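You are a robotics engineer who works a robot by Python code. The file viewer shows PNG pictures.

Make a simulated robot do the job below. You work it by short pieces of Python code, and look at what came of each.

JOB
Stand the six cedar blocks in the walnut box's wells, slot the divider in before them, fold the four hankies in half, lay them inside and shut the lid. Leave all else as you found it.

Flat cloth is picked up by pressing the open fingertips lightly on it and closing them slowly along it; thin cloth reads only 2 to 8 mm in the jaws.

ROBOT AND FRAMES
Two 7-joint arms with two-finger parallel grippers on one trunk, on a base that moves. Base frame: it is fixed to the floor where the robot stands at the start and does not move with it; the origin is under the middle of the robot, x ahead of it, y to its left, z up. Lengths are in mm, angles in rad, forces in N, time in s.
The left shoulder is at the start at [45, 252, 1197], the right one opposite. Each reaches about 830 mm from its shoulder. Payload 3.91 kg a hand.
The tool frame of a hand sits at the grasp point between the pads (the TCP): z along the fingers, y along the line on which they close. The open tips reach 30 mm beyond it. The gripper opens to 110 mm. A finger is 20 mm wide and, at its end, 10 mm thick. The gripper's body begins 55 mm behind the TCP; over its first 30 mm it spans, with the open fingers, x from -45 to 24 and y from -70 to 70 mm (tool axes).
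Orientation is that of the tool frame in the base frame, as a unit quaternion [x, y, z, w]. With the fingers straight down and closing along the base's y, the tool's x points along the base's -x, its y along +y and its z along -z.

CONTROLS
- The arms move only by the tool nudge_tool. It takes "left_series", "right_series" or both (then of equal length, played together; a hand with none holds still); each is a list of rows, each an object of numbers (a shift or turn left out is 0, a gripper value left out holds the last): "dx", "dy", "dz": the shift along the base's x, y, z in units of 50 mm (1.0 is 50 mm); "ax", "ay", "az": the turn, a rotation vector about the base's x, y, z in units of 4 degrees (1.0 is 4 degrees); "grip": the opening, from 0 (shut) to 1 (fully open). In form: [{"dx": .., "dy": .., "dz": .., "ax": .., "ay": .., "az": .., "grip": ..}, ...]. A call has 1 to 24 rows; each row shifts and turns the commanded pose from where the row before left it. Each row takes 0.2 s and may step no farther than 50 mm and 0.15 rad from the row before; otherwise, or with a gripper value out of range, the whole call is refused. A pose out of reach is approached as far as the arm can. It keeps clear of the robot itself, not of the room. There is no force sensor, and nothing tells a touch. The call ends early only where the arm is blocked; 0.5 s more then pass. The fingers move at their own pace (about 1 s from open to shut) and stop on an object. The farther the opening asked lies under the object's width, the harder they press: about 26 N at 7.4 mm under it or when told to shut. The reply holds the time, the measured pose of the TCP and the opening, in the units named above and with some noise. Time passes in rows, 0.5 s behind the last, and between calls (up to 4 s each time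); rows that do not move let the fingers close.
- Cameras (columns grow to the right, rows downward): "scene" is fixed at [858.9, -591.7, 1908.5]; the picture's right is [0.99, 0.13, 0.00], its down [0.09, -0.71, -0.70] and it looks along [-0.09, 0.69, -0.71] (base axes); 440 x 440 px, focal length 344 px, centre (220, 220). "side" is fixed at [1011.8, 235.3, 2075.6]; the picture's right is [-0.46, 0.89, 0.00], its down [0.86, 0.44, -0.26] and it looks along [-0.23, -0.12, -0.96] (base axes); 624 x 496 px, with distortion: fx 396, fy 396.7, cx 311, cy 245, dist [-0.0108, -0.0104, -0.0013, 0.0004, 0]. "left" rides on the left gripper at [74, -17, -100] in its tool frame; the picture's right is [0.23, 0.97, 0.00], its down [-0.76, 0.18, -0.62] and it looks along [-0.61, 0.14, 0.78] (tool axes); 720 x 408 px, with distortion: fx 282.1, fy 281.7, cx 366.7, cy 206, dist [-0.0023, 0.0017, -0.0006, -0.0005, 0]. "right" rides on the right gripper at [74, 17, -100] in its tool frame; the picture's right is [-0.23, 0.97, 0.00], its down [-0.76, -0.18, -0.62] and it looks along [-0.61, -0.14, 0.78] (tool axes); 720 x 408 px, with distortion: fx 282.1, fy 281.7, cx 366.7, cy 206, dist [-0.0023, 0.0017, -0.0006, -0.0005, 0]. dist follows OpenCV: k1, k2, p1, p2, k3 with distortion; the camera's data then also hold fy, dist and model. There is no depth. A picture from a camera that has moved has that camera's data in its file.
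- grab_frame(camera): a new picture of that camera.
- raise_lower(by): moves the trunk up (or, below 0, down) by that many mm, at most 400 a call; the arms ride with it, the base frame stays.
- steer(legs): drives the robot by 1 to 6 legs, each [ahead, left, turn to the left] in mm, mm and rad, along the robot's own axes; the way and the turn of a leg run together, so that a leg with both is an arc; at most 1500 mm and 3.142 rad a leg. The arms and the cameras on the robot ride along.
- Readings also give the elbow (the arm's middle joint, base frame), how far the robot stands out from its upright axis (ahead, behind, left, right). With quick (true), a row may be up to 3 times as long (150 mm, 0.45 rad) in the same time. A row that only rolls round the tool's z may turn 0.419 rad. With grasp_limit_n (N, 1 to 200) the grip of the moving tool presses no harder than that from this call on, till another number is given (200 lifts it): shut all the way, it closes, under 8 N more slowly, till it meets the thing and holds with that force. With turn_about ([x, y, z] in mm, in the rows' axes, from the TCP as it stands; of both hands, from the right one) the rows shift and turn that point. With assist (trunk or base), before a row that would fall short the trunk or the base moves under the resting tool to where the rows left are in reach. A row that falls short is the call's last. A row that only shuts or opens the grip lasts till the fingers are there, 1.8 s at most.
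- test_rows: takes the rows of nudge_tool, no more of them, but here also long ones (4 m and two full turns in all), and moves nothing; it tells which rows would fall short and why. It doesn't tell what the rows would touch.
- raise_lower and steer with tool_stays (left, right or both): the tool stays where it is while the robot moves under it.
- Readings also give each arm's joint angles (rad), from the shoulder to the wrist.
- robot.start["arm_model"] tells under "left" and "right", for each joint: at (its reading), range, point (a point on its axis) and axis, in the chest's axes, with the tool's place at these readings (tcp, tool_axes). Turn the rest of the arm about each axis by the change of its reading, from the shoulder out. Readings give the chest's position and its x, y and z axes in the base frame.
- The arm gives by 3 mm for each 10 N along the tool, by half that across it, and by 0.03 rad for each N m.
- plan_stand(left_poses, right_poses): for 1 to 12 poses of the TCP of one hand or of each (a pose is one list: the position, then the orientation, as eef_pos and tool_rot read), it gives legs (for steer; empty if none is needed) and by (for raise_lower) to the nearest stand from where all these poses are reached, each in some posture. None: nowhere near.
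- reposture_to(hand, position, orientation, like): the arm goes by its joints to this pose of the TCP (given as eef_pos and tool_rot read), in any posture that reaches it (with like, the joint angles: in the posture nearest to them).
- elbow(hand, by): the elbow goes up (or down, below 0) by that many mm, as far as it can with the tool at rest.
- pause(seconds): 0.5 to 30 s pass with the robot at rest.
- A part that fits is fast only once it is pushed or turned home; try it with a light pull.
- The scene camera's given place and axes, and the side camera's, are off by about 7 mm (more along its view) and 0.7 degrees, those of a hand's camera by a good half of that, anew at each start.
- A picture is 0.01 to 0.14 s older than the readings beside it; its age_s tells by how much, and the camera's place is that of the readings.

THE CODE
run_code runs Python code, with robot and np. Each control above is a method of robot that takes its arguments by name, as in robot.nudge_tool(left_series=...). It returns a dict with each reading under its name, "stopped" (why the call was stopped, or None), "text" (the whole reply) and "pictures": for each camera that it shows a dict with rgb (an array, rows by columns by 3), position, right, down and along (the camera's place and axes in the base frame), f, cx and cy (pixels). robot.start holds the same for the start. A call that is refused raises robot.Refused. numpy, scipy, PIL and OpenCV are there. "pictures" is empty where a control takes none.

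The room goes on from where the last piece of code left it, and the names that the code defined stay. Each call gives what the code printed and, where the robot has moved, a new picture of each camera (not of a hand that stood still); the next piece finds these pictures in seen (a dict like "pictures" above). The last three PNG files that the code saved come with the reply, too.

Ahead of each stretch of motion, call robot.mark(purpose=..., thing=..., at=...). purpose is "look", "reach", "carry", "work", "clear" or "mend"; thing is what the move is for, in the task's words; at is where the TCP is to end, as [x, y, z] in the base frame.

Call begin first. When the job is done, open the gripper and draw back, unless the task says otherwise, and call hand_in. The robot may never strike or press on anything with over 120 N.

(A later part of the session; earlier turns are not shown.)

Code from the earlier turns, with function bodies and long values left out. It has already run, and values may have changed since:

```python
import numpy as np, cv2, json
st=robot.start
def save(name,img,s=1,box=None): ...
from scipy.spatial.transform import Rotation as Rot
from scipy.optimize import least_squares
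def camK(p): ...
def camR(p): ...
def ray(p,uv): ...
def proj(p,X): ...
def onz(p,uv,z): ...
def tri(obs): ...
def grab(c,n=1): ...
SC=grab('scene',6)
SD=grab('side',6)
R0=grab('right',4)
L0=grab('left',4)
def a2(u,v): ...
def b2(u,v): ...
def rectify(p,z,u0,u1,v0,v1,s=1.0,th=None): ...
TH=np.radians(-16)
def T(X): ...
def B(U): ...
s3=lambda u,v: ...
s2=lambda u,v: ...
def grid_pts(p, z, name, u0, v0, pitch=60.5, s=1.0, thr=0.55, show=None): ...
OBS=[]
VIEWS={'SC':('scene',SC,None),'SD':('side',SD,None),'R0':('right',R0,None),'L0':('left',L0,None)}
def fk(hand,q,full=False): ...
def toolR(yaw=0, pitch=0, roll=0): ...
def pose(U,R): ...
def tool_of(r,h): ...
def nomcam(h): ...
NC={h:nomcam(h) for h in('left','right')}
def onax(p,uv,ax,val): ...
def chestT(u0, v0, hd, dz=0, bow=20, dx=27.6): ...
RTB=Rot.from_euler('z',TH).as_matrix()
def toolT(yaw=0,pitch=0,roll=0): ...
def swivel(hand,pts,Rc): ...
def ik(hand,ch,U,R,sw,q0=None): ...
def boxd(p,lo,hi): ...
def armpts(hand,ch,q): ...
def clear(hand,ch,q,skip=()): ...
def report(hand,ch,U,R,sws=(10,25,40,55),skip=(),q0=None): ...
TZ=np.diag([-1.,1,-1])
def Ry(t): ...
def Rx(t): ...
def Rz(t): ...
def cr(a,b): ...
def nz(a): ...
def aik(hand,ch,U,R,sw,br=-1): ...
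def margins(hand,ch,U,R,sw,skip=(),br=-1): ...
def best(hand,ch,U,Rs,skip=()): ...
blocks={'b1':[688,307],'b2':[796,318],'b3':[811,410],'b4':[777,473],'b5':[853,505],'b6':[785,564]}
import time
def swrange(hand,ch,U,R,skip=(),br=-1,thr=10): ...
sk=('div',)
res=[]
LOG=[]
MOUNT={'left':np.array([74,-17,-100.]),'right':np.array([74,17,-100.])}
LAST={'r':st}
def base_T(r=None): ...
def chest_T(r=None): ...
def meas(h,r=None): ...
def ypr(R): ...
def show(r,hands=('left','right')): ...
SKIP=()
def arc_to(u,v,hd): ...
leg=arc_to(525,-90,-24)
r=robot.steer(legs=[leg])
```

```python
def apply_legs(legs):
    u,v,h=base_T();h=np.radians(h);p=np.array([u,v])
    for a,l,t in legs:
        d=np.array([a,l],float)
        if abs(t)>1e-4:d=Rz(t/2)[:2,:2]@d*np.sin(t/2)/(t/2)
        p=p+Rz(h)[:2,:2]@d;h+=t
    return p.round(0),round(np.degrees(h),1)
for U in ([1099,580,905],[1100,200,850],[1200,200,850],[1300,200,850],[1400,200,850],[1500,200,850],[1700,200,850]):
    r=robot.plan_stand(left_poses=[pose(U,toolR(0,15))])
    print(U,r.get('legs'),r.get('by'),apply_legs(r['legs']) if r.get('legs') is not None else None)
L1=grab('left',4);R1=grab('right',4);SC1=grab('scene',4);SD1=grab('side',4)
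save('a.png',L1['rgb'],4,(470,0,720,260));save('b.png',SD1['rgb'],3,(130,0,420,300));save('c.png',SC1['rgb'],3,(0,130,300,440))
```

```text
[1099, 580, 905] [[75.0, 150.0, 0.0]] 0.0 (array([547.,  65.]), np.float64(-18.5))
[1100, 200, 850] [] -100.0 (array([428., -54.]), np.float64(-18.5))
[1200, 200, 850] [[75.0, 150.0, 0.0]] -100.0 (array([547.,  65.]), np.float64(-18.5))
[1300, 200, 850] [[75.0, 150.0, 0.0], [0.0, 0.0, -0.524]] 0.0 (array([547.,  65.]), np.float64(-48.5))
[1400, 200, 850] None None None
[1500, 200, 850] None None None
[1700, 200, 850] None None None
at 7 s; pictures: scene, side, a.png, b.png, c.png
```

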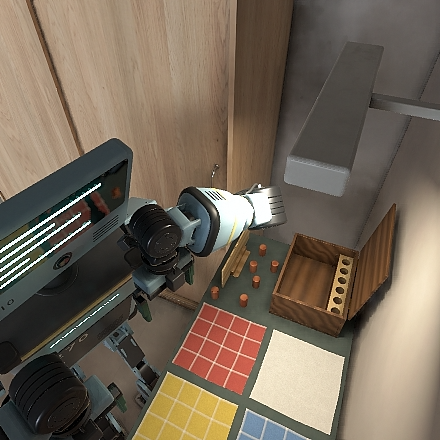

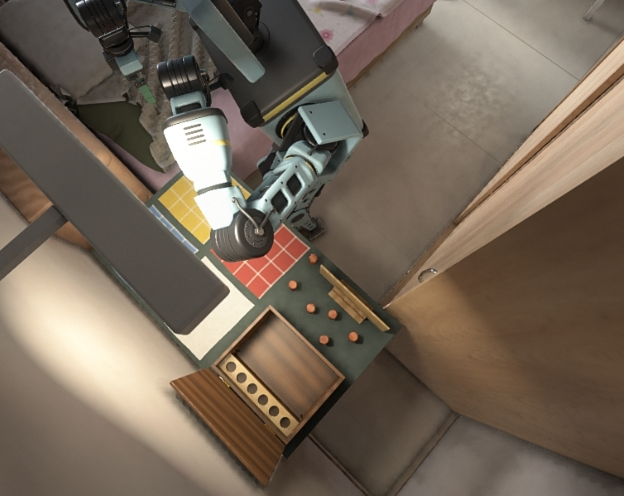

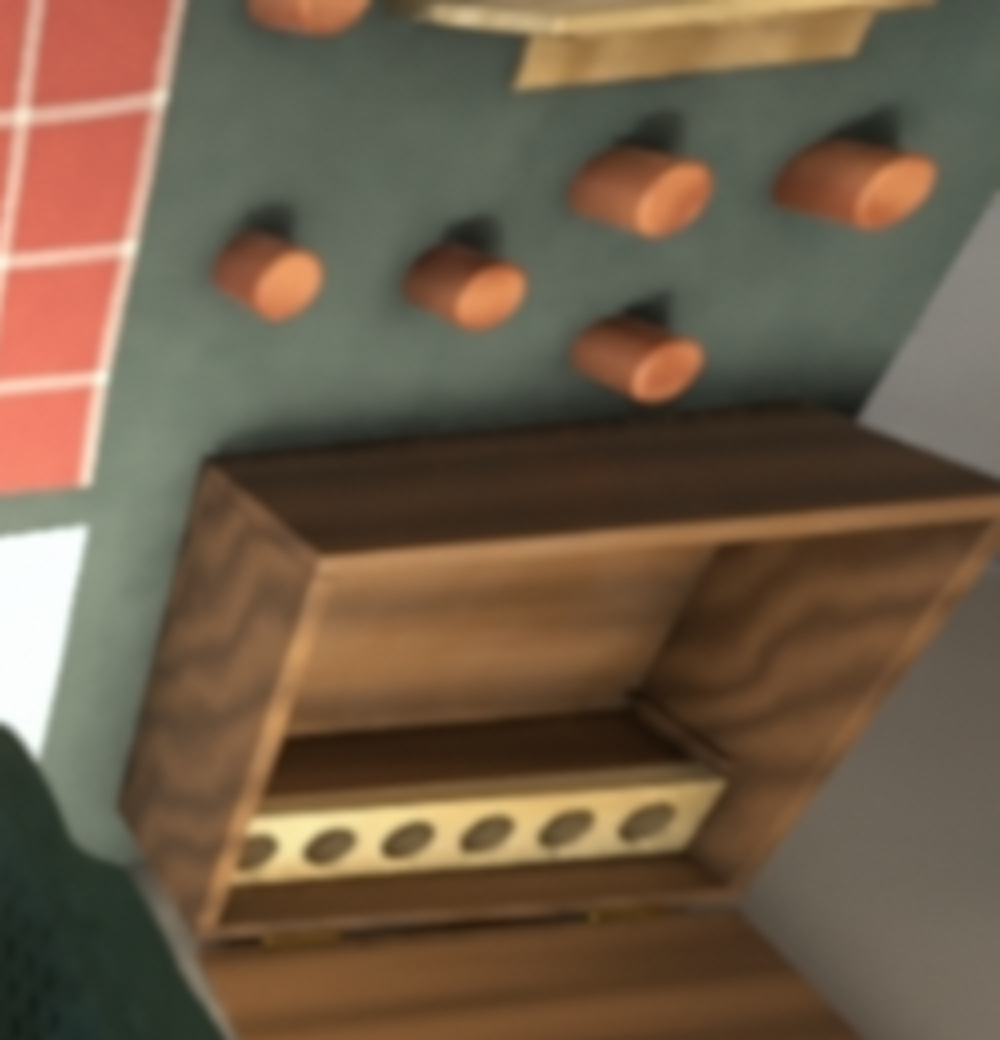

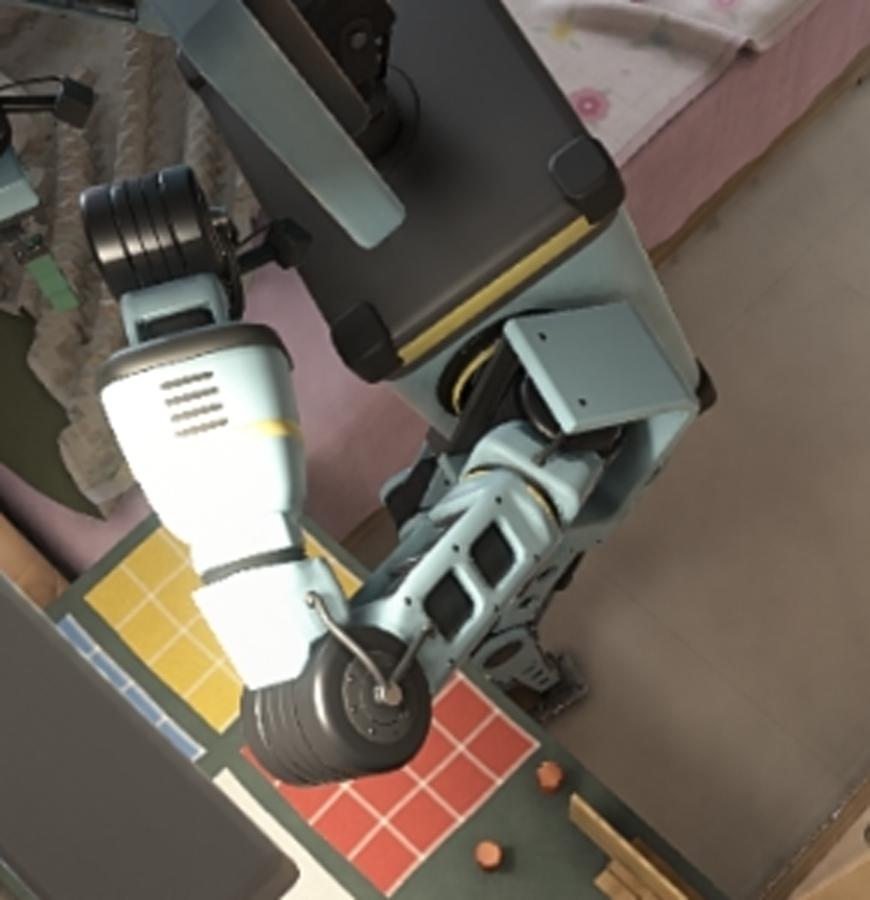

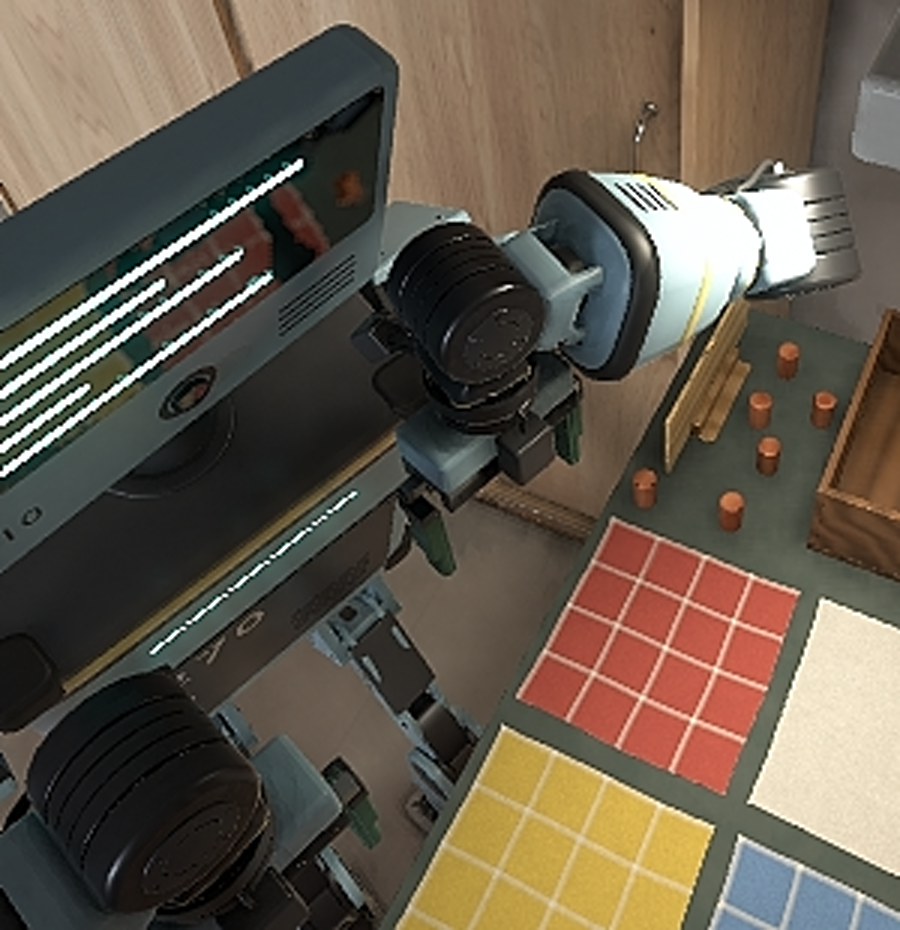

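```python
S=set()
for hand in('left','right'):
  for u,v in [(1150,-300),(1150,-100),(1200,-100),(1250,0),(1200,100),(1250,200),(1150,400),(1200,400),(1250,400),(1100,-500),(1150,600)]:
    r=robot.plan_stand(**{hand+'_poses':[pose([u,v,850],toolR(0,15))]})
    if r.get('legs') is not None:
        p,h=apply_legs(r['legs']);S.add((p[0],p[1],h,r['by']))
for s in sorted(S):print([float(x) for x in s])
save('a.png',SD['rgb'],8,(195,290,360,460));save('b.png',SC['rgb'],8,(255,195,405,345))
```

```text
[452.0, 17.0, -78.5, -200.0]
[452.0, 17.0, -78.5, -100.0]
[452.0, 17.0, -48.5, -200.0]
[452.0, 17.0, -48.5, -100.0]
[452.0, 254.0, 41.5, -200.0]
[452.0, 254.0, 71.5, -200.0]
[452.0, 254.0, 71.5, -100.0]
[499.0, 159.0, 71.5, 0.0]
[547.0, 65.0, -48.5, 0.0]
[547.0, 65.0, -18.5, -100.0]
[547.0, 65.0, -18.5, 0.0]
[547.0, 65.0, -3.5, -100.0]
[547.0, 65.0, 11.5, -100.0]
[571.0, 136.0, -18.5, -100.0]
[571.0, 136.0, -18.5, 0.0]
[571.0, 136.0, 41.5, 0.0]
[642.0, 112.0, -3.5, 0.0]
[642.0, 112.0, 11.5, 0.0]
at 7 s; pictures: scene, side, a.png, b.png
```

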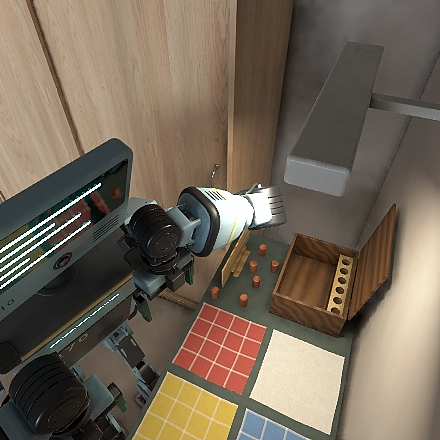

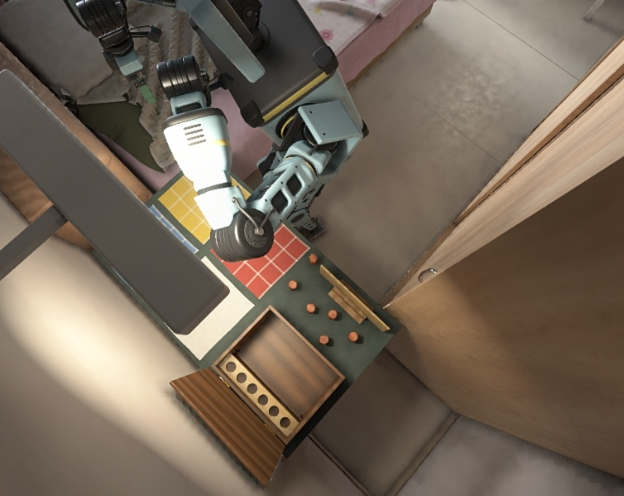

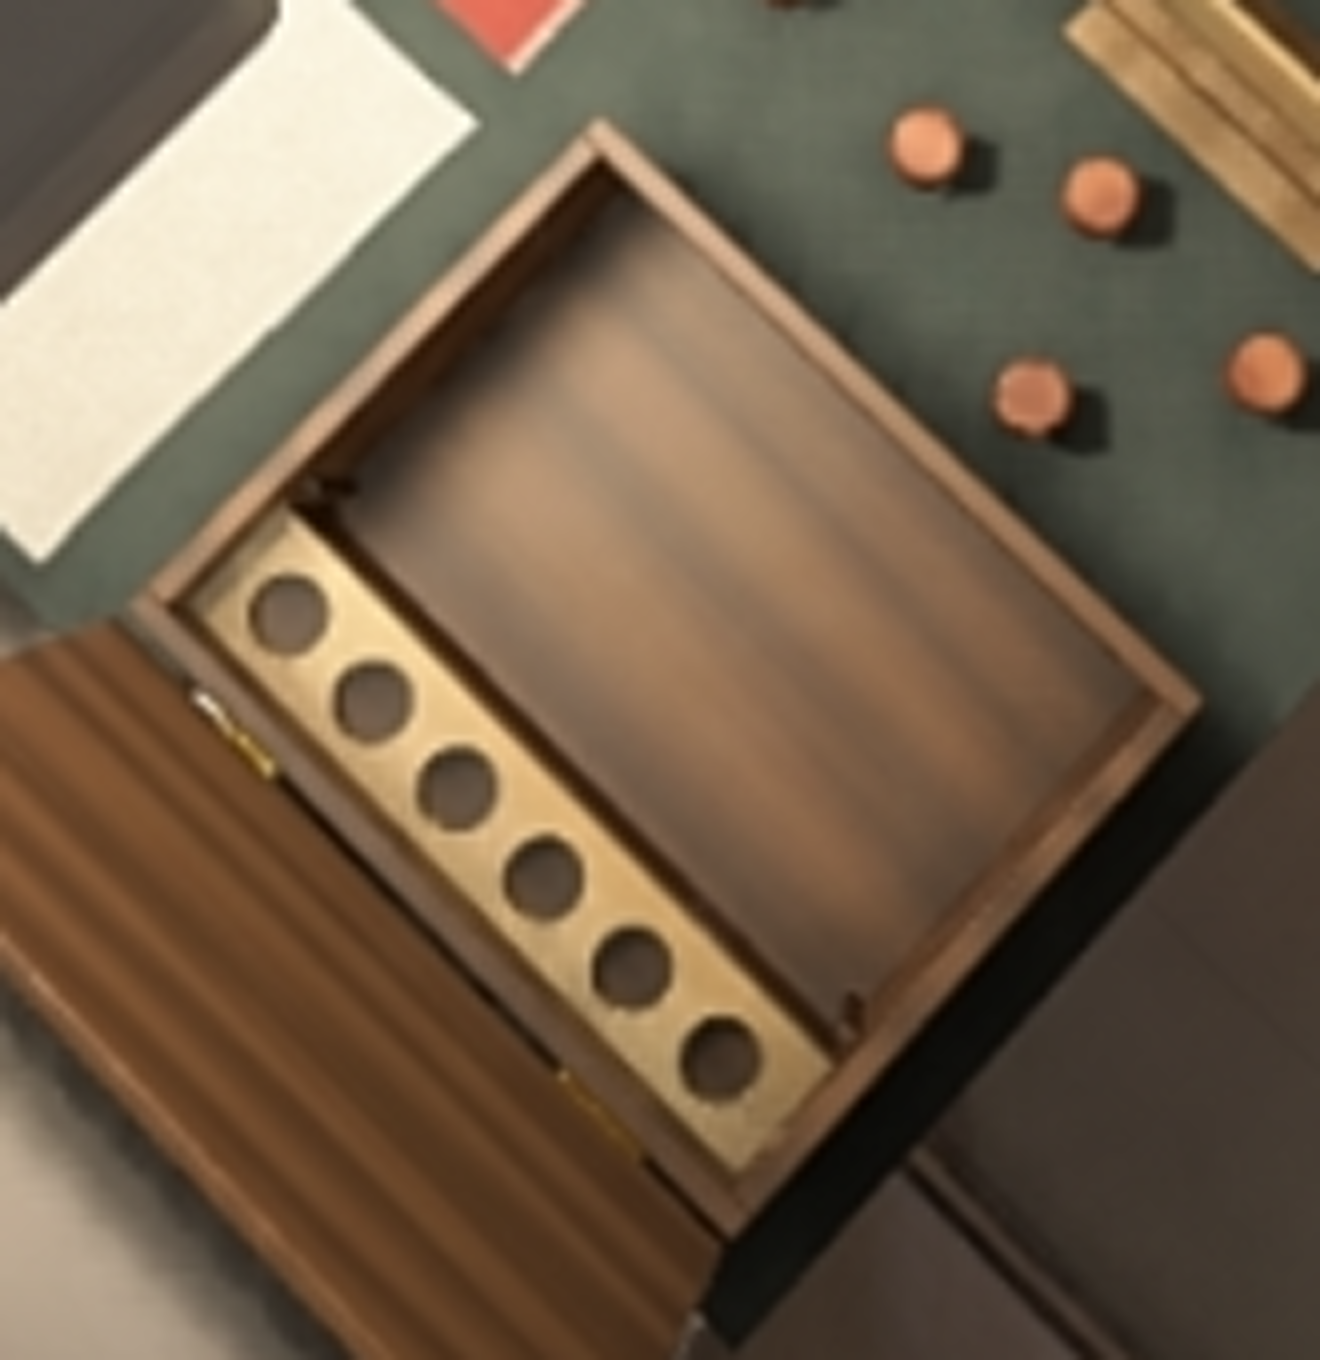

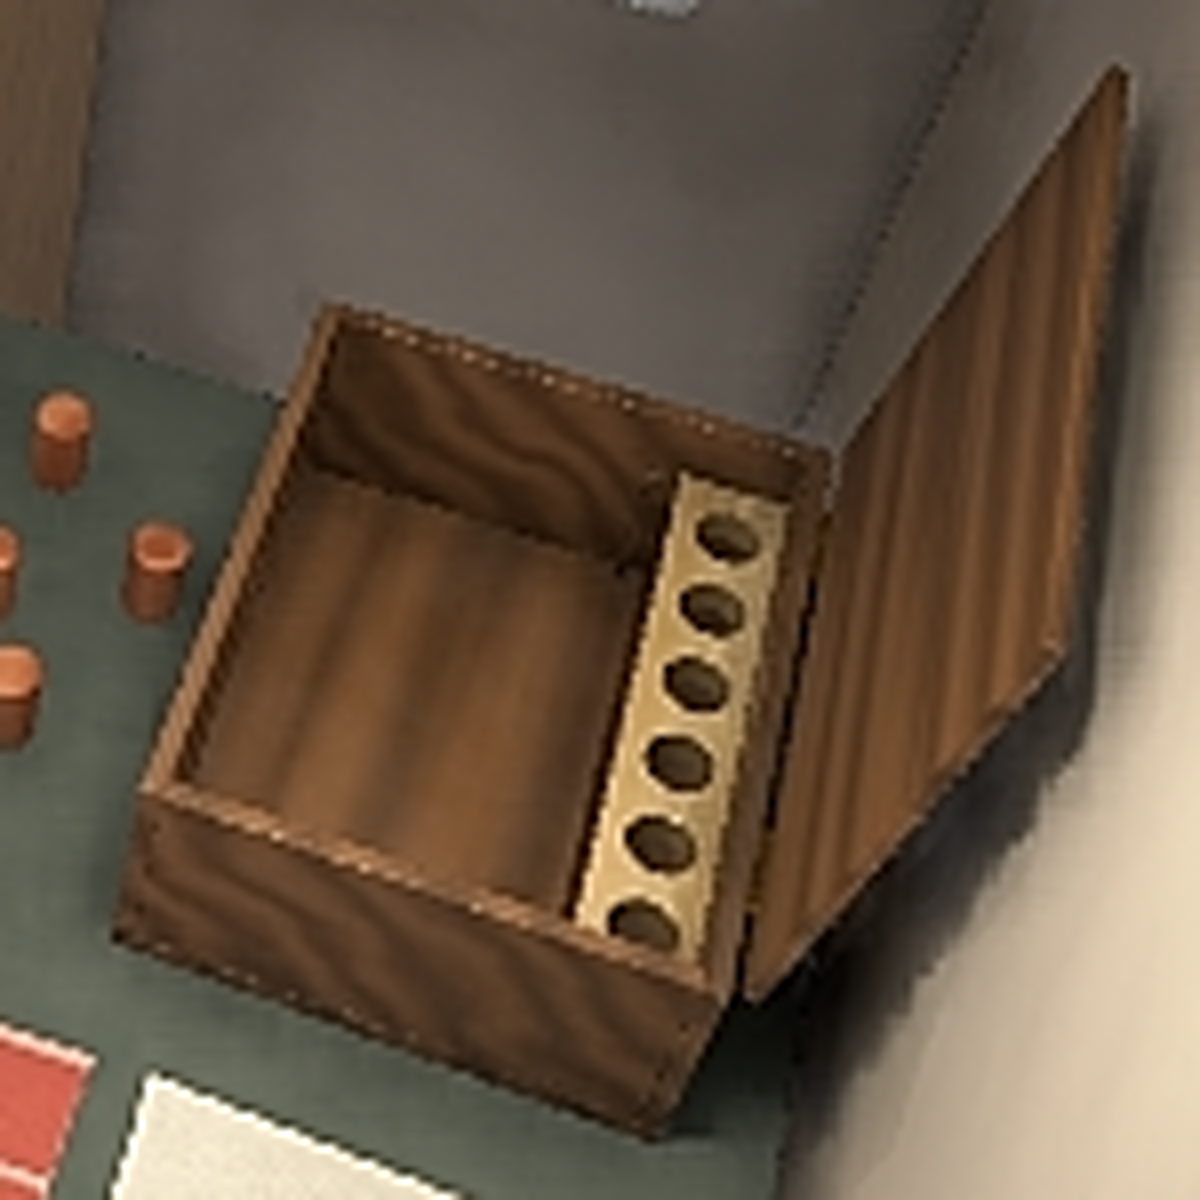

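```python
VIEWS['L1']=('left',L1,None);VIEWS['R1']=('right',R1,None)
for vn in('L1','R1'):
    c,p,_=VIEWS[vn]
    for nm,u0,v0 in (('red',660,22),('yel',660,-250),('bl',929,-250)):
        o=grid_pts(p,778,nm,u0,v0,thr=.8)
        for k,(uv,w,sc) in o.items(): OBS.append((vn,k,uv,0.3))
        print(vn,nm,{k[-2:]:(int(w[0]),int(w[1])) for k,(uv,w,sc) in o.items()})
def zc(x0,y0,s): return lambda u,v:np.array([x0+(u+.5)/s-.5,y0+(v+.5)/s-.5])
sd8=zc(195,290,8);sc8=zc(255,195,8);l4=zc(470,0,4)
man={'SD':{'box_nr':sd8(600,117),'box_nl':sd8(1206,703),'box_fl':sd8(732,1236),'box_fr':sd8(134,601),'w1':sd8(288,615),'w2':sd8(373,702),'w3':sd8(457,789),'w4':sd8(544,878),'w5':sd8(631,968),'w6':sd8(720,1058),
 'b3':sd8(927,146),'b4':sd8(1101,196),'b5':sd8(1032,396),'b6':sd8(1266,373),'b1':b2(733,474),'b2':b2(651,579),'lid_l':b2(543,1386),'lid_r':b2(160,970),'wh_nl':b2(499,661),'wh_fl':b2(280,882),'div_r':b2(765,500),'div_l':b2(1038,756)},
'SC':{'box_nr':sc8(141,795),'box_nl':sc8(327,302),'box_fl':sc8(833,452),'box_fr':sc8(727,998),'w1':sc8(643,928),'w2':sc8(661,843),'w3':sc8(679,762),'w4':sc8(695,684),'w5':sc8(711,609),'w6':sc8(727,537),
 'b6':sc8(63,415),'b5':sc8(160,546),'b1':a2(379,396),'b2':a2(495,427),'b3':a2(545,353),'b4':a2(533,293),'box_nr0':sc8(111,938),'box_fr0':sc8(657,1141),'lid_l':sc8(1121,63),'lid_r':sc8(1060,652),'wh_nl':a2(615,558),'wh_fl':a2(898,669),'div_r':a2(410,320),'div_l':a2(520,120)},
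'L1':{'box_nr':l4(317,558),'box_fr':l4(198,938),'box_fl':l4(741,899),'box_nr0':l4(205,460),'box_fr0':l4(119,806),'w2':l4(330,846),'w3':l4(408,840),'w4':l4(487,834),'w5':l4(566,828),'w6':l4(646,822),
 'b2':l4(288,285),'b3':l4(490,296),'b4':l4(674,197),'b5':l4(669,370),'b6':l4(895,191),'wh_nl':l4(88,524)}}
for vn,d in man.items():
    for k,uv in d.items(): OBS.append((vn,k,np.array(uv),0.4))
CORR={c:np.zeros(6) for c in('scene','side','left','right')}
def fixcam(c,p,x=None):
    x=CORR[c] if x is None else x
    R=camR(p);q=dict(p)
    R2=Rot.from_rotvec(x[3:]).as_matrix()@R
    q['position']=np.array(p['position'])+R.T@x[:3];q['right'],q['down'],q['along']=R2
    return q
PT={}
EXTRA=[]
def ba(verbose=True):
    names=sorted({k for _,k,_,_ in OBS})
    names=[k for k in names if sum(o[1]==k for o in OBS)>=2 or k in PT]
    for k in names:
        if k not in PT: PT[k]=T(tri([(VIEWS[v][1],uv) for v,kk,uv,_ in OBS if kk==k])[0])
    idx={k:i for i,k in enumerate(names)};cams=list(CORR)
    byv={}
    for v,k,uv,s in OBS:
        if k in idx: byv.setdefault(v,[]).append((idx[k],uv[0],uv[1],s))
    byv={v:np.array(a) for v,a in byv.items()};hv=[v for v in byv if VIEWS[v][0] in('left','right')]
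    cloth=[idx[k] for k in names if k[:3] in('red','yel') or k[:2] in('bl','wh')]
    groups=[[idx[k] for k in names if f(k)] for f in(lambda k:k in('w1','w2','w3','w4','w5','w6'),lambda k:k in('b1','b2','b3','b4','b5','b6'),lambda k:k in('box_nr','box_nl','box_fl','box_fr'),lambda k:k in('box_nr0','box_fr0'))]
    n=24+6*len(hv)
    def f(x,det=False):
        X=x[n:].reshape(-1,3);res=[];dd={}
        for v,a in byv.items():
            c,p,_=VIEWS[v];xx=x[6*cams.index(c):][:6]*[1,1,1,1e-3,1e-3,1e-3]
            if v in hv: xx=xx+x[24+6*hv.index(v):][:6]*[1,1,1,1e-3,1e-3,1e-3]
            e=proj(fixcam(c,p,xx),B(X[a[:,0].astype(int)]))-a[:,1:3];dd[v]=e
            res.append((e/a[:,3:4]).ravel())
        for i,c in enumerate(cams):
            res.append(x[6*i:6*i+6]/(np.array([5,5,8,8,8,8.]) if i<2 else np.array([2.5,2.5,2.5,5,5,5.])))
        res.append((x[24:n].reshape(-1,6)/[.4,.4,.4,.7,.7,.7]).ravel())
        z=X[cloth,2];res.append((z-z.mean())/.5)
        for g in groups:
            if len(g)>1:z=X[g,2];res.append((z-z.mean())/.3)
        for fn in EXTRA: res.append(np.atleast_1d(fn(x,X,idx)))
        return dd if det else np.concatenate(res)
    x0=np.r_[np.concatenate([CORR[c]*[1,1,1,1e3,1e3,1e3] for c in cams]),np.zeros(6*len(hv)),np.array([PT[k] for k in names]).ravel()]
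    s=least_squares(f,x0,loss='soft_l1',f_scale=2,max_nfev=25)
    for i,c in enumerate(cams):CORR[c]=s.x[6*i:6*i+6]*[1,1,1,1e-3,1e-3,1e-3]
    for k in names:PT[k]=s.x[n:].reshape(-1,3)[idx[k]]
    C=np.linalg.inv(s.jac.T@s.jac);sg=np.sqrt(np.diag(C))
    if verbose:
        for i,c in enumerate(cams):print(c,s.x[6*i:6*i+6],'+-',sg[6*i:6*i+6])
        for v,e in f(s.x,True).items():print(v,'rms %.2f max %.2f'%(np.sqrt((e**2).mean()),np.abs(e).max()),names[int(byv[v][np.abs(e).max(1).argmax(),0])])
        print('cloth z',np.mean([PT[names[i]][2] for i in cloth]))
        for k in names:
            if idx[k] not in cloth or k[-2:]=='22':print(k,PT[k].round(1),sg[n:].reshape(-1,3)[idx[k]].round(1))
t0=time.time();ba();print(time.time()-t0)
```

```text
L1 red {'11': (728, 71), '12': (728, 131), '13': (728, 191), '21': (788, 69), '22': (789, 129), '23': (788, 189), '31': (847, 69), '32': (849, 129), '33': (847, 188)}
L1 yel {'11': (730, -199), '12': (730, -138), '13': (730, -78), '21': (790, -201), '22': (791, -140), '23': (790, -80), '31': (850, -201), '32': (851, -141), '33': (850, -81)}
L1 bl {'11': (995, -197), '12': (995, -136), '13': (995, -77), '21': (1055, -199), '22': (1056, -138), '23': (1054, -78), '31': (1114, -199), '32': (1116, -139), '33': (1114, -79)}
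R1 red {}
R1 yel {'21': (778, -185), '22': (780, -125), '31': (838, -186), '32': (841, -126), '33': (840, -66)}
R1 bl {'11': (984, -184), '13': (986, -64), '21': (1044, -187), '31': (1104, -188)}
scene [-4.1   3.28 21.88  2.62 -2.57 -4.84] +- [3.63 3.87 3.05 3.16 3.3  2.33]
side [-3.14 -0.97 -0.89 -1.49  0.31 -0.01] +- [3.83 3.83 4.28 3.03 2.52 2.8 ]
left [ 6.62 -2.56 -6.29  1.51  1.94 -9.4 ] +- [2.35 2.17 2.53 2.21 2.18 2.23]
right [-0.01  4.29  3.71  2.06 -0.29  4.13] +- [1.91 2.51 2.37 2.92 2.53 2.22]
SC rms 0.19 max 0.77 box_nr0
SD rms 0.13 max 0.58 box_fr
R0 rms 0.07 max 0.19 red33
L0 rms 0.08 max 0.17 red31
L1 rms 0.12 max 0.44 box_fr0
R1 rms 0.04 max 0.09 yel31
cloth z 783.873377375447
b1 [687.8 303.2 829.3] [2.9 3.1 3.3]
b2 [795.6 313.5 829.3] [3.  3.1 3.3]
b3 [809.9 405.7 829.2] [3.2 3.4 3.3]
b4 [776.7 468.4 829.2] [3.2 3.6 3.3]
b5 [851.9 501.6 829.3] [3.4 3.7 3.3]
b6 [783.9 560.9 829.3] [3.4 3.9 3.3]
box_fl [1128.9  615.5  906.6] [4.2 4.3 3.2]
box_fr [1127.6  317.7  906.6] [3.7 3.4 3.2]
box_fr0 [1129.8  319.3  782.3] [4.1 3.8 4.2]
box_nl [891.6 616.5 906.5] [3.7 4.1 3.2]
box_nr [891.5 315.9 906.5] [3.1 3.1 3.2]
box_nr0 [893.2 319.5 782.3] [3.4 3.5 4.2]
div_l [702.3 621.1 893.7] [3.5 4.1 4.5]
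div_r [699.1 345.5 898.6] [2.9 3.2 4.1]
lid_l [1167.4  615.  1162.5] [4.1 4.1 3.5]
lid_r [1168.1  317.2 1159.9] [3.6 3.3 3.3]
red22 [785.1 138.1 783.9] [2.7 2.6 3.4]
w1 [1097.1  356.7  872. ] [3.7 3.5 3.3]
w2 [1096.9  400.4  872. ] [3.8 3.6 3.2]
w3 [1097.   443.9  872. ] [3.8 3.7 3.2]
w4 [1096.8  487.7  872. ] [3.9 3.8 3.2]
w5 [1096.9  531.3  872. ] [4.  4.  3.2]
w6 [1096.9  575.   872. ] [4.1 4.1 3.3]
yel22 [ 784.7 -131.   783.9] [2.3 2.1 3.4]
1.776639461517334
at 7 s; pictures: none, as the robot has not moved
```

```python
def toolcam(h,x=None):
    q=dict(NC[h]);q['position']=MOUNT[h].copy();return fixcam(h,q,x)
def draw(img,pts,box,s,col=(255,0,0),lines=None):
    x0,y0,x1,y1=box;a=cv2.resize(np.ascontiguousarray(img[y0:y1,x0:x1]),None,fx=s,fy=s,interpolation=cv2.INTER_CUBIC)
    f=lambda p:(int(round(((p[0]-x0+.5)*s-.5)*16)),int(round(((p[1]-y0+.5)*s-.5)*16)))
    for p in pts:cv2.circle(a,f(p),40,col,-1,cv2.LINE_AA,4)
    for ln in (lines or []):
        c=col
        if isinstance(ln,tuple):ln,c=ln
        for p,q in zip(ln[:-1],ln[1:]):
            if max(np.abs(p).max(),np.abs(q).max())<3000:cv2.line(a,f(p),f(q),c,1,cv2.LINE_AA,4)
    return a
def gam(img,g=0.6): return (255*(img/255.)**g).astype(np.uint8)
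def fingerlines(h,op,x=None):
    c=toolcam(h,x);L=[]
    for s in(1,-1):
        y=s*op/2;L.append(proj(c,[[10,y,-55],[10,y,30],[-10,y,30],[-10,y,-55]]));L.append(proj(c,[[10,y,30],[10,y+s*10,30],[10,y+s*10,5]]))
    L.append(proj(c,[[24,-57,-76],[24,-57,-55],[24,57,-55],[24,57,-76]]))
    return L
a=draw(gam(L0['rgb']),[],(170,115,290,235),6,lines=fingerlines('left',110));b=draw(gam(L0['rgb']),[],(420,160,540,280),6,lines=fingerlines('left',110))
c=draw(gam(R0['rgb']),[],(190,145,310,265),6,lines=fingerlines('right',110));d=draw(gam(R0['rgb']),[],(460,95,580,215),6,lines=fingerlines('right',110))
save('a.png',np.vstack([np.hstack([a,b]),np.hstack([c,d])]))
save('b.png',np.vstack([draw(gam(L0['rgb']),[],(0,100,720,408),2,lines=fingerlines('left',110)),draw(gam(R0['rgb']),[],(0,100,720,408),2,lines=fingerlines('right',110))]))
```

```text
at 7 s; pictures: a.png, b.png
```

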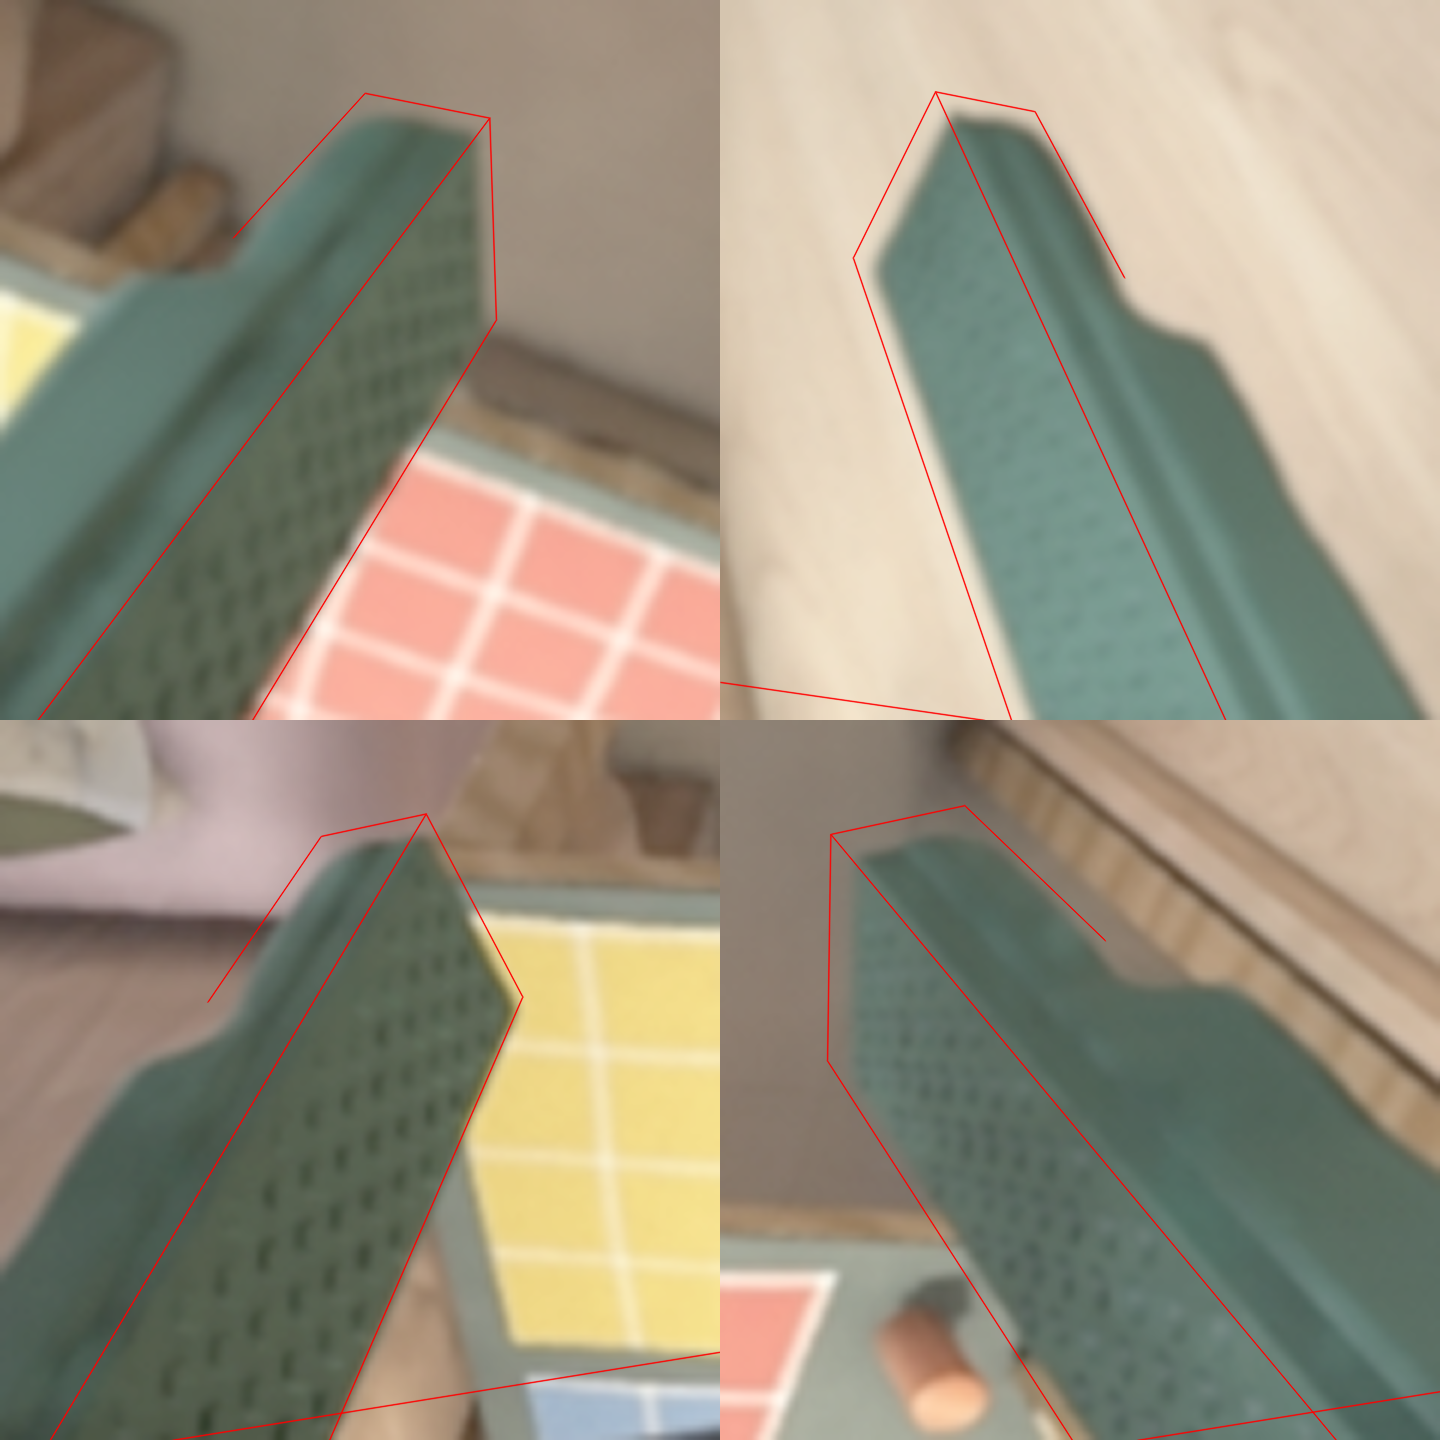

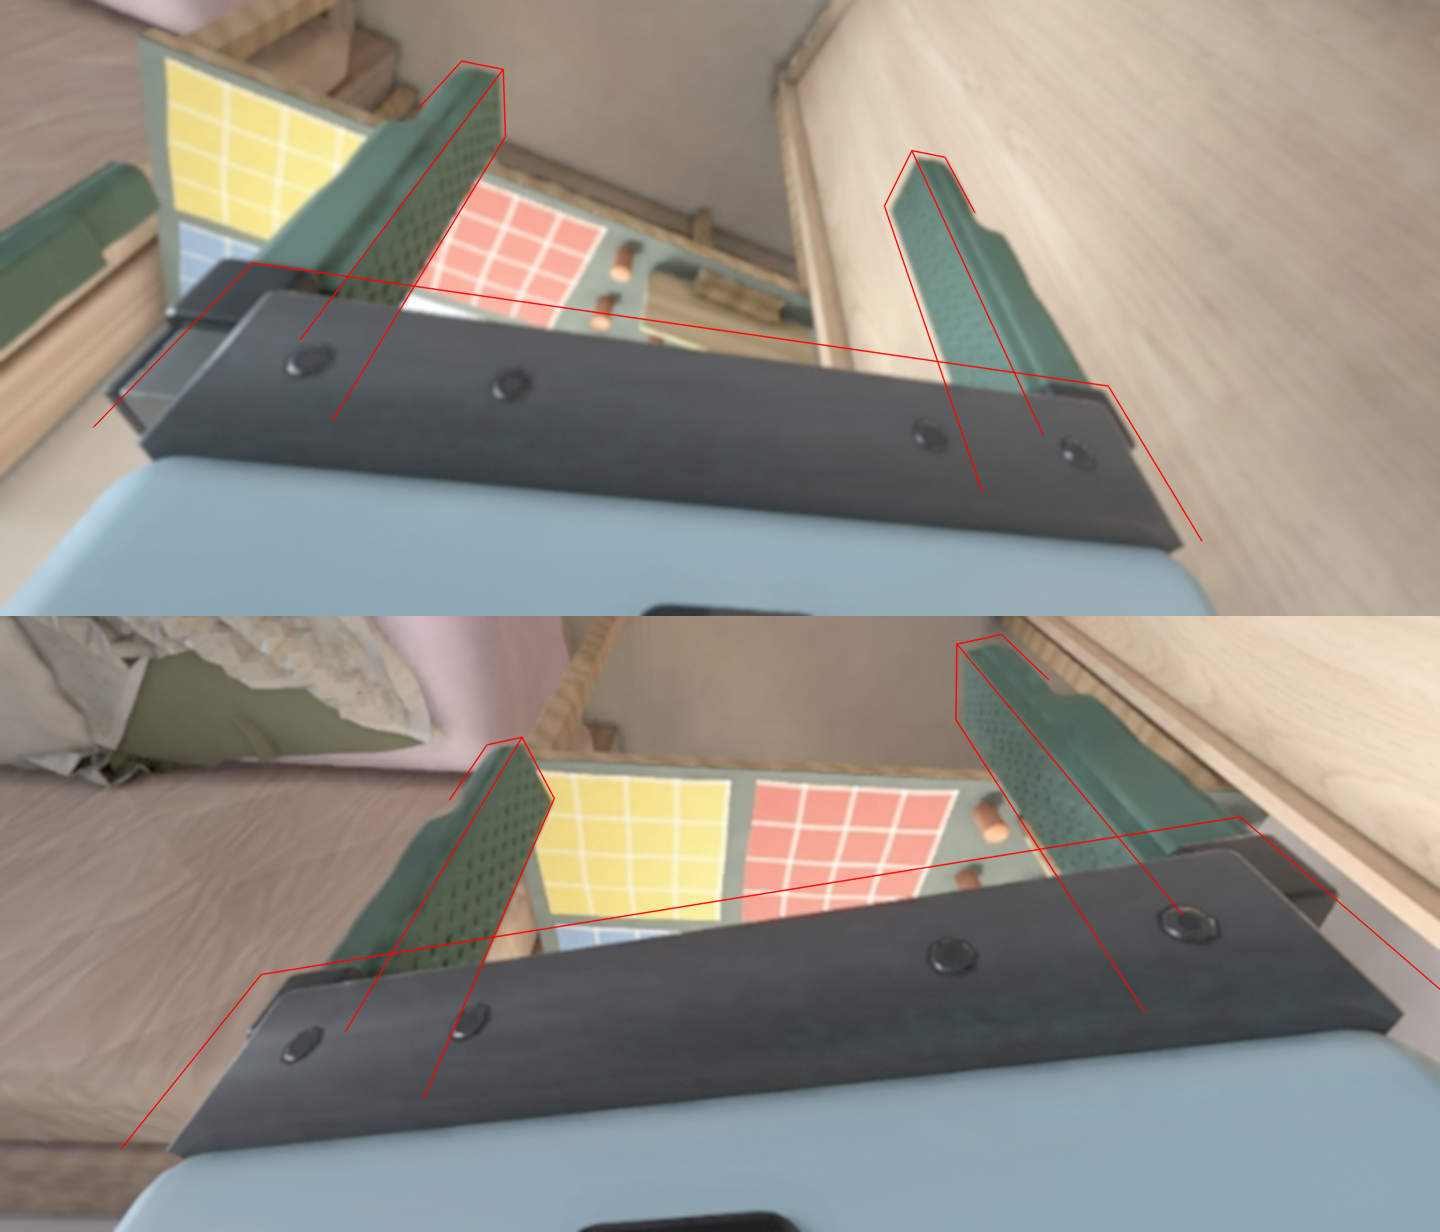

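```python
o2=zc(0,100,2)
TOBS=[] # hand, name, sign(y), uv, sigma
for h,d in {'left':{'s1':((311,361),(1078,453)),'s2':((511,384),(930,436)),'r1':((268,293),(1102,402)),'r2':((141,443),(1182,545))},
            'right':{'s1':((302,428),(1189,308)),'s2':((470,405),(952,339)),'r1':((292,373),(1233,234)),'r2':((168,534),(1402,398))}}.items():
    for k,(a,b) in d.items():
        TOBS+= [(h,k,-1,o2(*a),1.0),(h,k,1,o2(*b),1.0)]
TOBS+=[('left','tn',-1,zc(170,115,6)(475,133),.7),('left','tf',-1,zc(170,115,6)(480,335),1.2),('left','tn',1,zc(420,160,6)(235,115),.7),('left','tf',1,zc(420,160,6)(157,270),.7),
       ('right','tn',-1,zc(190,145,6)(425,118),.7),('right','tf',-1,zc(190,145,6)(514,292),.7),('right','tn',1,zc(460,95,6)(138,136),.7),('right','tf',1,zc(460,95,6)(133,355),1.2)]
TP={'s1':np.array([24,48,-65.]),'s2':np.array([24,28,-65.]),'r1':np.array([24,57,-55.]),'r2':np.array([24,57,-76.]),'tn':np.array([9.5,55,30.]),'tf':np.array([-9.5,55,30.])}
def ba(verbose=True,only=None):
    names=sorted({k for _,k,_,_ in OBS})
    names=[k for k in names if sum(o[1]==k for o in OBS)>=2]
    for k in names:
        if k not in PT: PT[k]=T(tri([(fixcam(*VIEWS[v][:2]),uv) for v,kk,uv,_ in OBS if kk==k])[0])
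    idx={k:i for i,k in enumerate(names)};cams=list(CORR);tn=list(TP)
    byv={}
    for v,k,uv,s in OBS:
        if k in idx: byv.setdefault(v,[]).append((idx[k],uv[0],uv[1],s))
    byv={v:np.array(a) for v,a in byv.items()};hv=[v for v in byv if VIEWS[v][0] in('left','right')]
    cloth=[idx[k] for k in names if k[:3] in('red','yel') or k[:2] in('bl','wh')]
    groups=[[idx[k] for k in names if f(k)] for f in(lambda k:k in('w1','w2','w3','w4','w5','w6'),lambda k:k in('b1','b2','b3','b4','b5','b6'),lambda k:k in('box_nr','box_nl','box_fl','box_fr'),lambda k:k in('box_nr0','box_fr0'))]
    m=24+6*len(hv);n=m+3*len(tn);SCL=np.array([1,1,1,1e-3,1e-3,1e-3])
    def f(x,det=False):
        X=x[n:].reshape(-1,3);Y=x[m:n].reshape(-1,3);res=[];dd={}
        for v,a in byv.items():
            c,p,_=VIEWS[v];xx=x[6*cams.index(c):][:6]*SCL
            if v in hv: xx=xx+x[24+6*hv.index(v):][:6]*SCL
            e=proj(fixcam(c,p,xx),B(X[a[:,0].astype(int)]))-a[:,1:3];dd[v]=e
            res.append((e/a[:,3:4]).ravel())
        for h in('left','right'):
            o=[t for t in TOBS if t[0]==h]
            e=proj(toolcam(h,x[6*cams.index(h):][:6]*SCL),[Y[tn.index(t[1])]*[1,t[2],1] for t in o])-np.array([t[3] for t in o]);dd['T'+h]=e
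            res.append((e/np.array([t[4] for t in o])[:,None]).ravel())
        res.append([(Y[4,0]+Y[5,0])/.3,(Y[4,0]-9.5)/.7,(Y[4,1]-55)/.5,(Y[4,1]-Y[5,1])/.2,(Y[4,2]-29.7)/.6,(Y[4,2]-Y[5,2])/.2,(Y[2,0]-24)/1.5,(Y[2,0]-Y[3,0])/.4,(Y[2,1]-Y[3,1])/.5,(Y[0,0]-Y[1,0])/.2,(Y[0,2]-Y[1,2])/.2,(Y[0,0]-Y[2,0])/1.])
        for i,c in enumerate(cams):
            res.append(x[6*i:6*i+6]/(np.array([6,6,14,8,8,8.]) if i<2 else np.array([4,4,4,6,6,6.])))
        res.append((x[24:m].reshape(-1,6)/[.4,.4,.4,.7,.7,.7]).ravel())
        z=X[cloth,2];res.append((z-z.mean())/.5)
        for g in groups:
            if len(g)>1:z=X[g,2];res.append((z-z.mean())/.3)
        for fn in EXTRA: res.append(np.atleast_1d(fn(x,X,idx)))
        return dd if det else np.concatenate(res)
    x0=np.r_[np.concatenate([CORR[c]/SCL for c in cams]),np.zeros(6*len(hv)),np.array([TP[k] for k in tn]).ravel(),np.array([PT[k] for k in names]).ravel()]
    s=least_squares(f,x0,loss='soft_l1',f_scale=2,max_nfev=25)
    for i,c in enumerate(cams):CORR[c]=s.x[6*i:6*i+6]*SCL
    for k in names:PT[k]=s.x[n:].reshape(-1,3)[idx[k]]
    for i,k in enumerate(tn):TP[k]=s.x[m:n].reshape(-1,3)[i]
    C=np.linalg.inv(s.jac.T@s.jac);sg=np.sqrt(np.diag(C))
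    if verbose:
        for i,c in enumerate(cams):print(c,s.x[6*i:6*i+6],'+-',sg[6*i:6*i+6])
        print({v:'%.2f/%.2f'%(np.sqrt((e**2).mean()),np.abs(e).max()) for v,e in f(s.x,True).items()})
        print({v:s.x[24+6*i:][:6].round(1).tolist() for i,v in enumerate(hv)})
        print(TP)
        print('cloth z',np.mean([PT[names[i]][2] for i in cloth]))
        for k in names:
            if (idx[k] not in cloth or k[-2:]=='22') and (only is None or k.startswith(only)):print(k,PT[k].round(1),sg[n:].reshape(-1,3)[idx[k]].round(1))
ba()
```

```text
scene [-5.46  5.52 23.33  2.25 -3.61 -4.29] +- [3.63 4.14 2.25 3.32 2.89 2.01]
side [-3.4  -1.4   0.81 -0.44 -0.17  0.01] +- [3.56 3.75 3.1  2.87 2.65 1.91]
left [  5.58  -4.25  -3.64   1.58   0.27 -10.74] +- [0.24 0.51 1.43 1.73 1.51 1.13]
right [-1.23  2.74  5.6   1.5  -2.    5.17] +- [0.26 0.51 1.35 1.78 1.43 1.2 ]
{'SC': '0.19/0.77', 'SD': '0.13/0.54', 'R0': '0.06/0.24', 'L0': '0.09/0.23', 'L1': '0.12/0.44', 'R1': '0.06/0.13', 'Tleft': '0.52/1.12', 'Tright': '0.89/3.07'}
{'R0': [-0.0, -0.3, 0.0, -0.8, 0.0, 0.0], 'L0': [-0.1, 0.3, -0.1, 0.7, 0.4, 0.2], 'L1': [0.2, -0.5, -0.2, -1.0, -0.2, -0.0], 'R1': [0.2, 0.5, 0.2, 0.9, -0.1, -0.4]}
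{'s1': array([ 22.94,  45.41, -63.29]), 's2': array([ 22.97,  24.95, -63.24]), 'r1': array([ 22.09,  54.67, -54.41]), 'r2': array([ 22.3 ,  54.26, -73.26]), 'tn': array([ 9.48, 55.47, 29.6 ]), 'tf': array([-9.44, 55.54, 29.58])}
cloth z 780.5210291064171
b1 [687.7 303.5 826.4] [1.7 1.6 2.1]
b2 [795.6 313.7 826.4] [1.5 1.4 2.1]
b3 [809.9 406.1 826.3] [1.6 1.6 2.1]
b4 [776.7 468.9 826.3] [1.6 1.8 2.1]
b5 [852.  502.1 826.4] [1.7 1.9 2.1]
b6 [783.9 561.7 826.4] [1.7 2.  2.1]
box_fl [1129.3  616.2  903.8] [2.2 2.3 2. ]
box_fr [1127.8  317.9  903.8] [2.1 1.6 2. ]
box_fr0 [1130.2  319.8  779.1] [2.5 2.2 3.3]
box_nl [891.7 617.1 903.7] [2.  2.3 2. ]
box_nr [891.6 316.  903.7] [1.6 1.4 2. ]
box_nr0 [893.3 319.9 779.2] [2.  2.1 3.3]
div_l [702.2 621.8 890.7] [2.  2.4 3.7]
div_r [698.9 345.8 895.6] [1.7 1.7 3.3]
lid_l [1167.6  615.2 1160.2] [2.3 2.3 2.8]
lid_r [1168.2  317.2 1157.4] [2.1 1.8 2.7]
red22 [785.1 138.3 780.5] [1.4 1.  2. ]
w1 [1097.4  357.   869.3] [2.1 1.8 2. ]
w2 [1097.1  400.7  869.2] [2.  1.7 2. ]
w3 [1097.2  444.3  869.3] [2.1 1.8 2. ]
w4 [1097.1  488.2  869.3] [2.1 1.9 2. ]
w5 [1097.2  531.9  869.3] [2.1 2.1 2. ]
w6 [1097.2  575.6  869.3] [2.2 2.2 2. ]
yel22 [ 784.5 -131.   780.5] [1.2 0.8 2. ]
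at 7 s; pictures: none, as the robot has not moved
```

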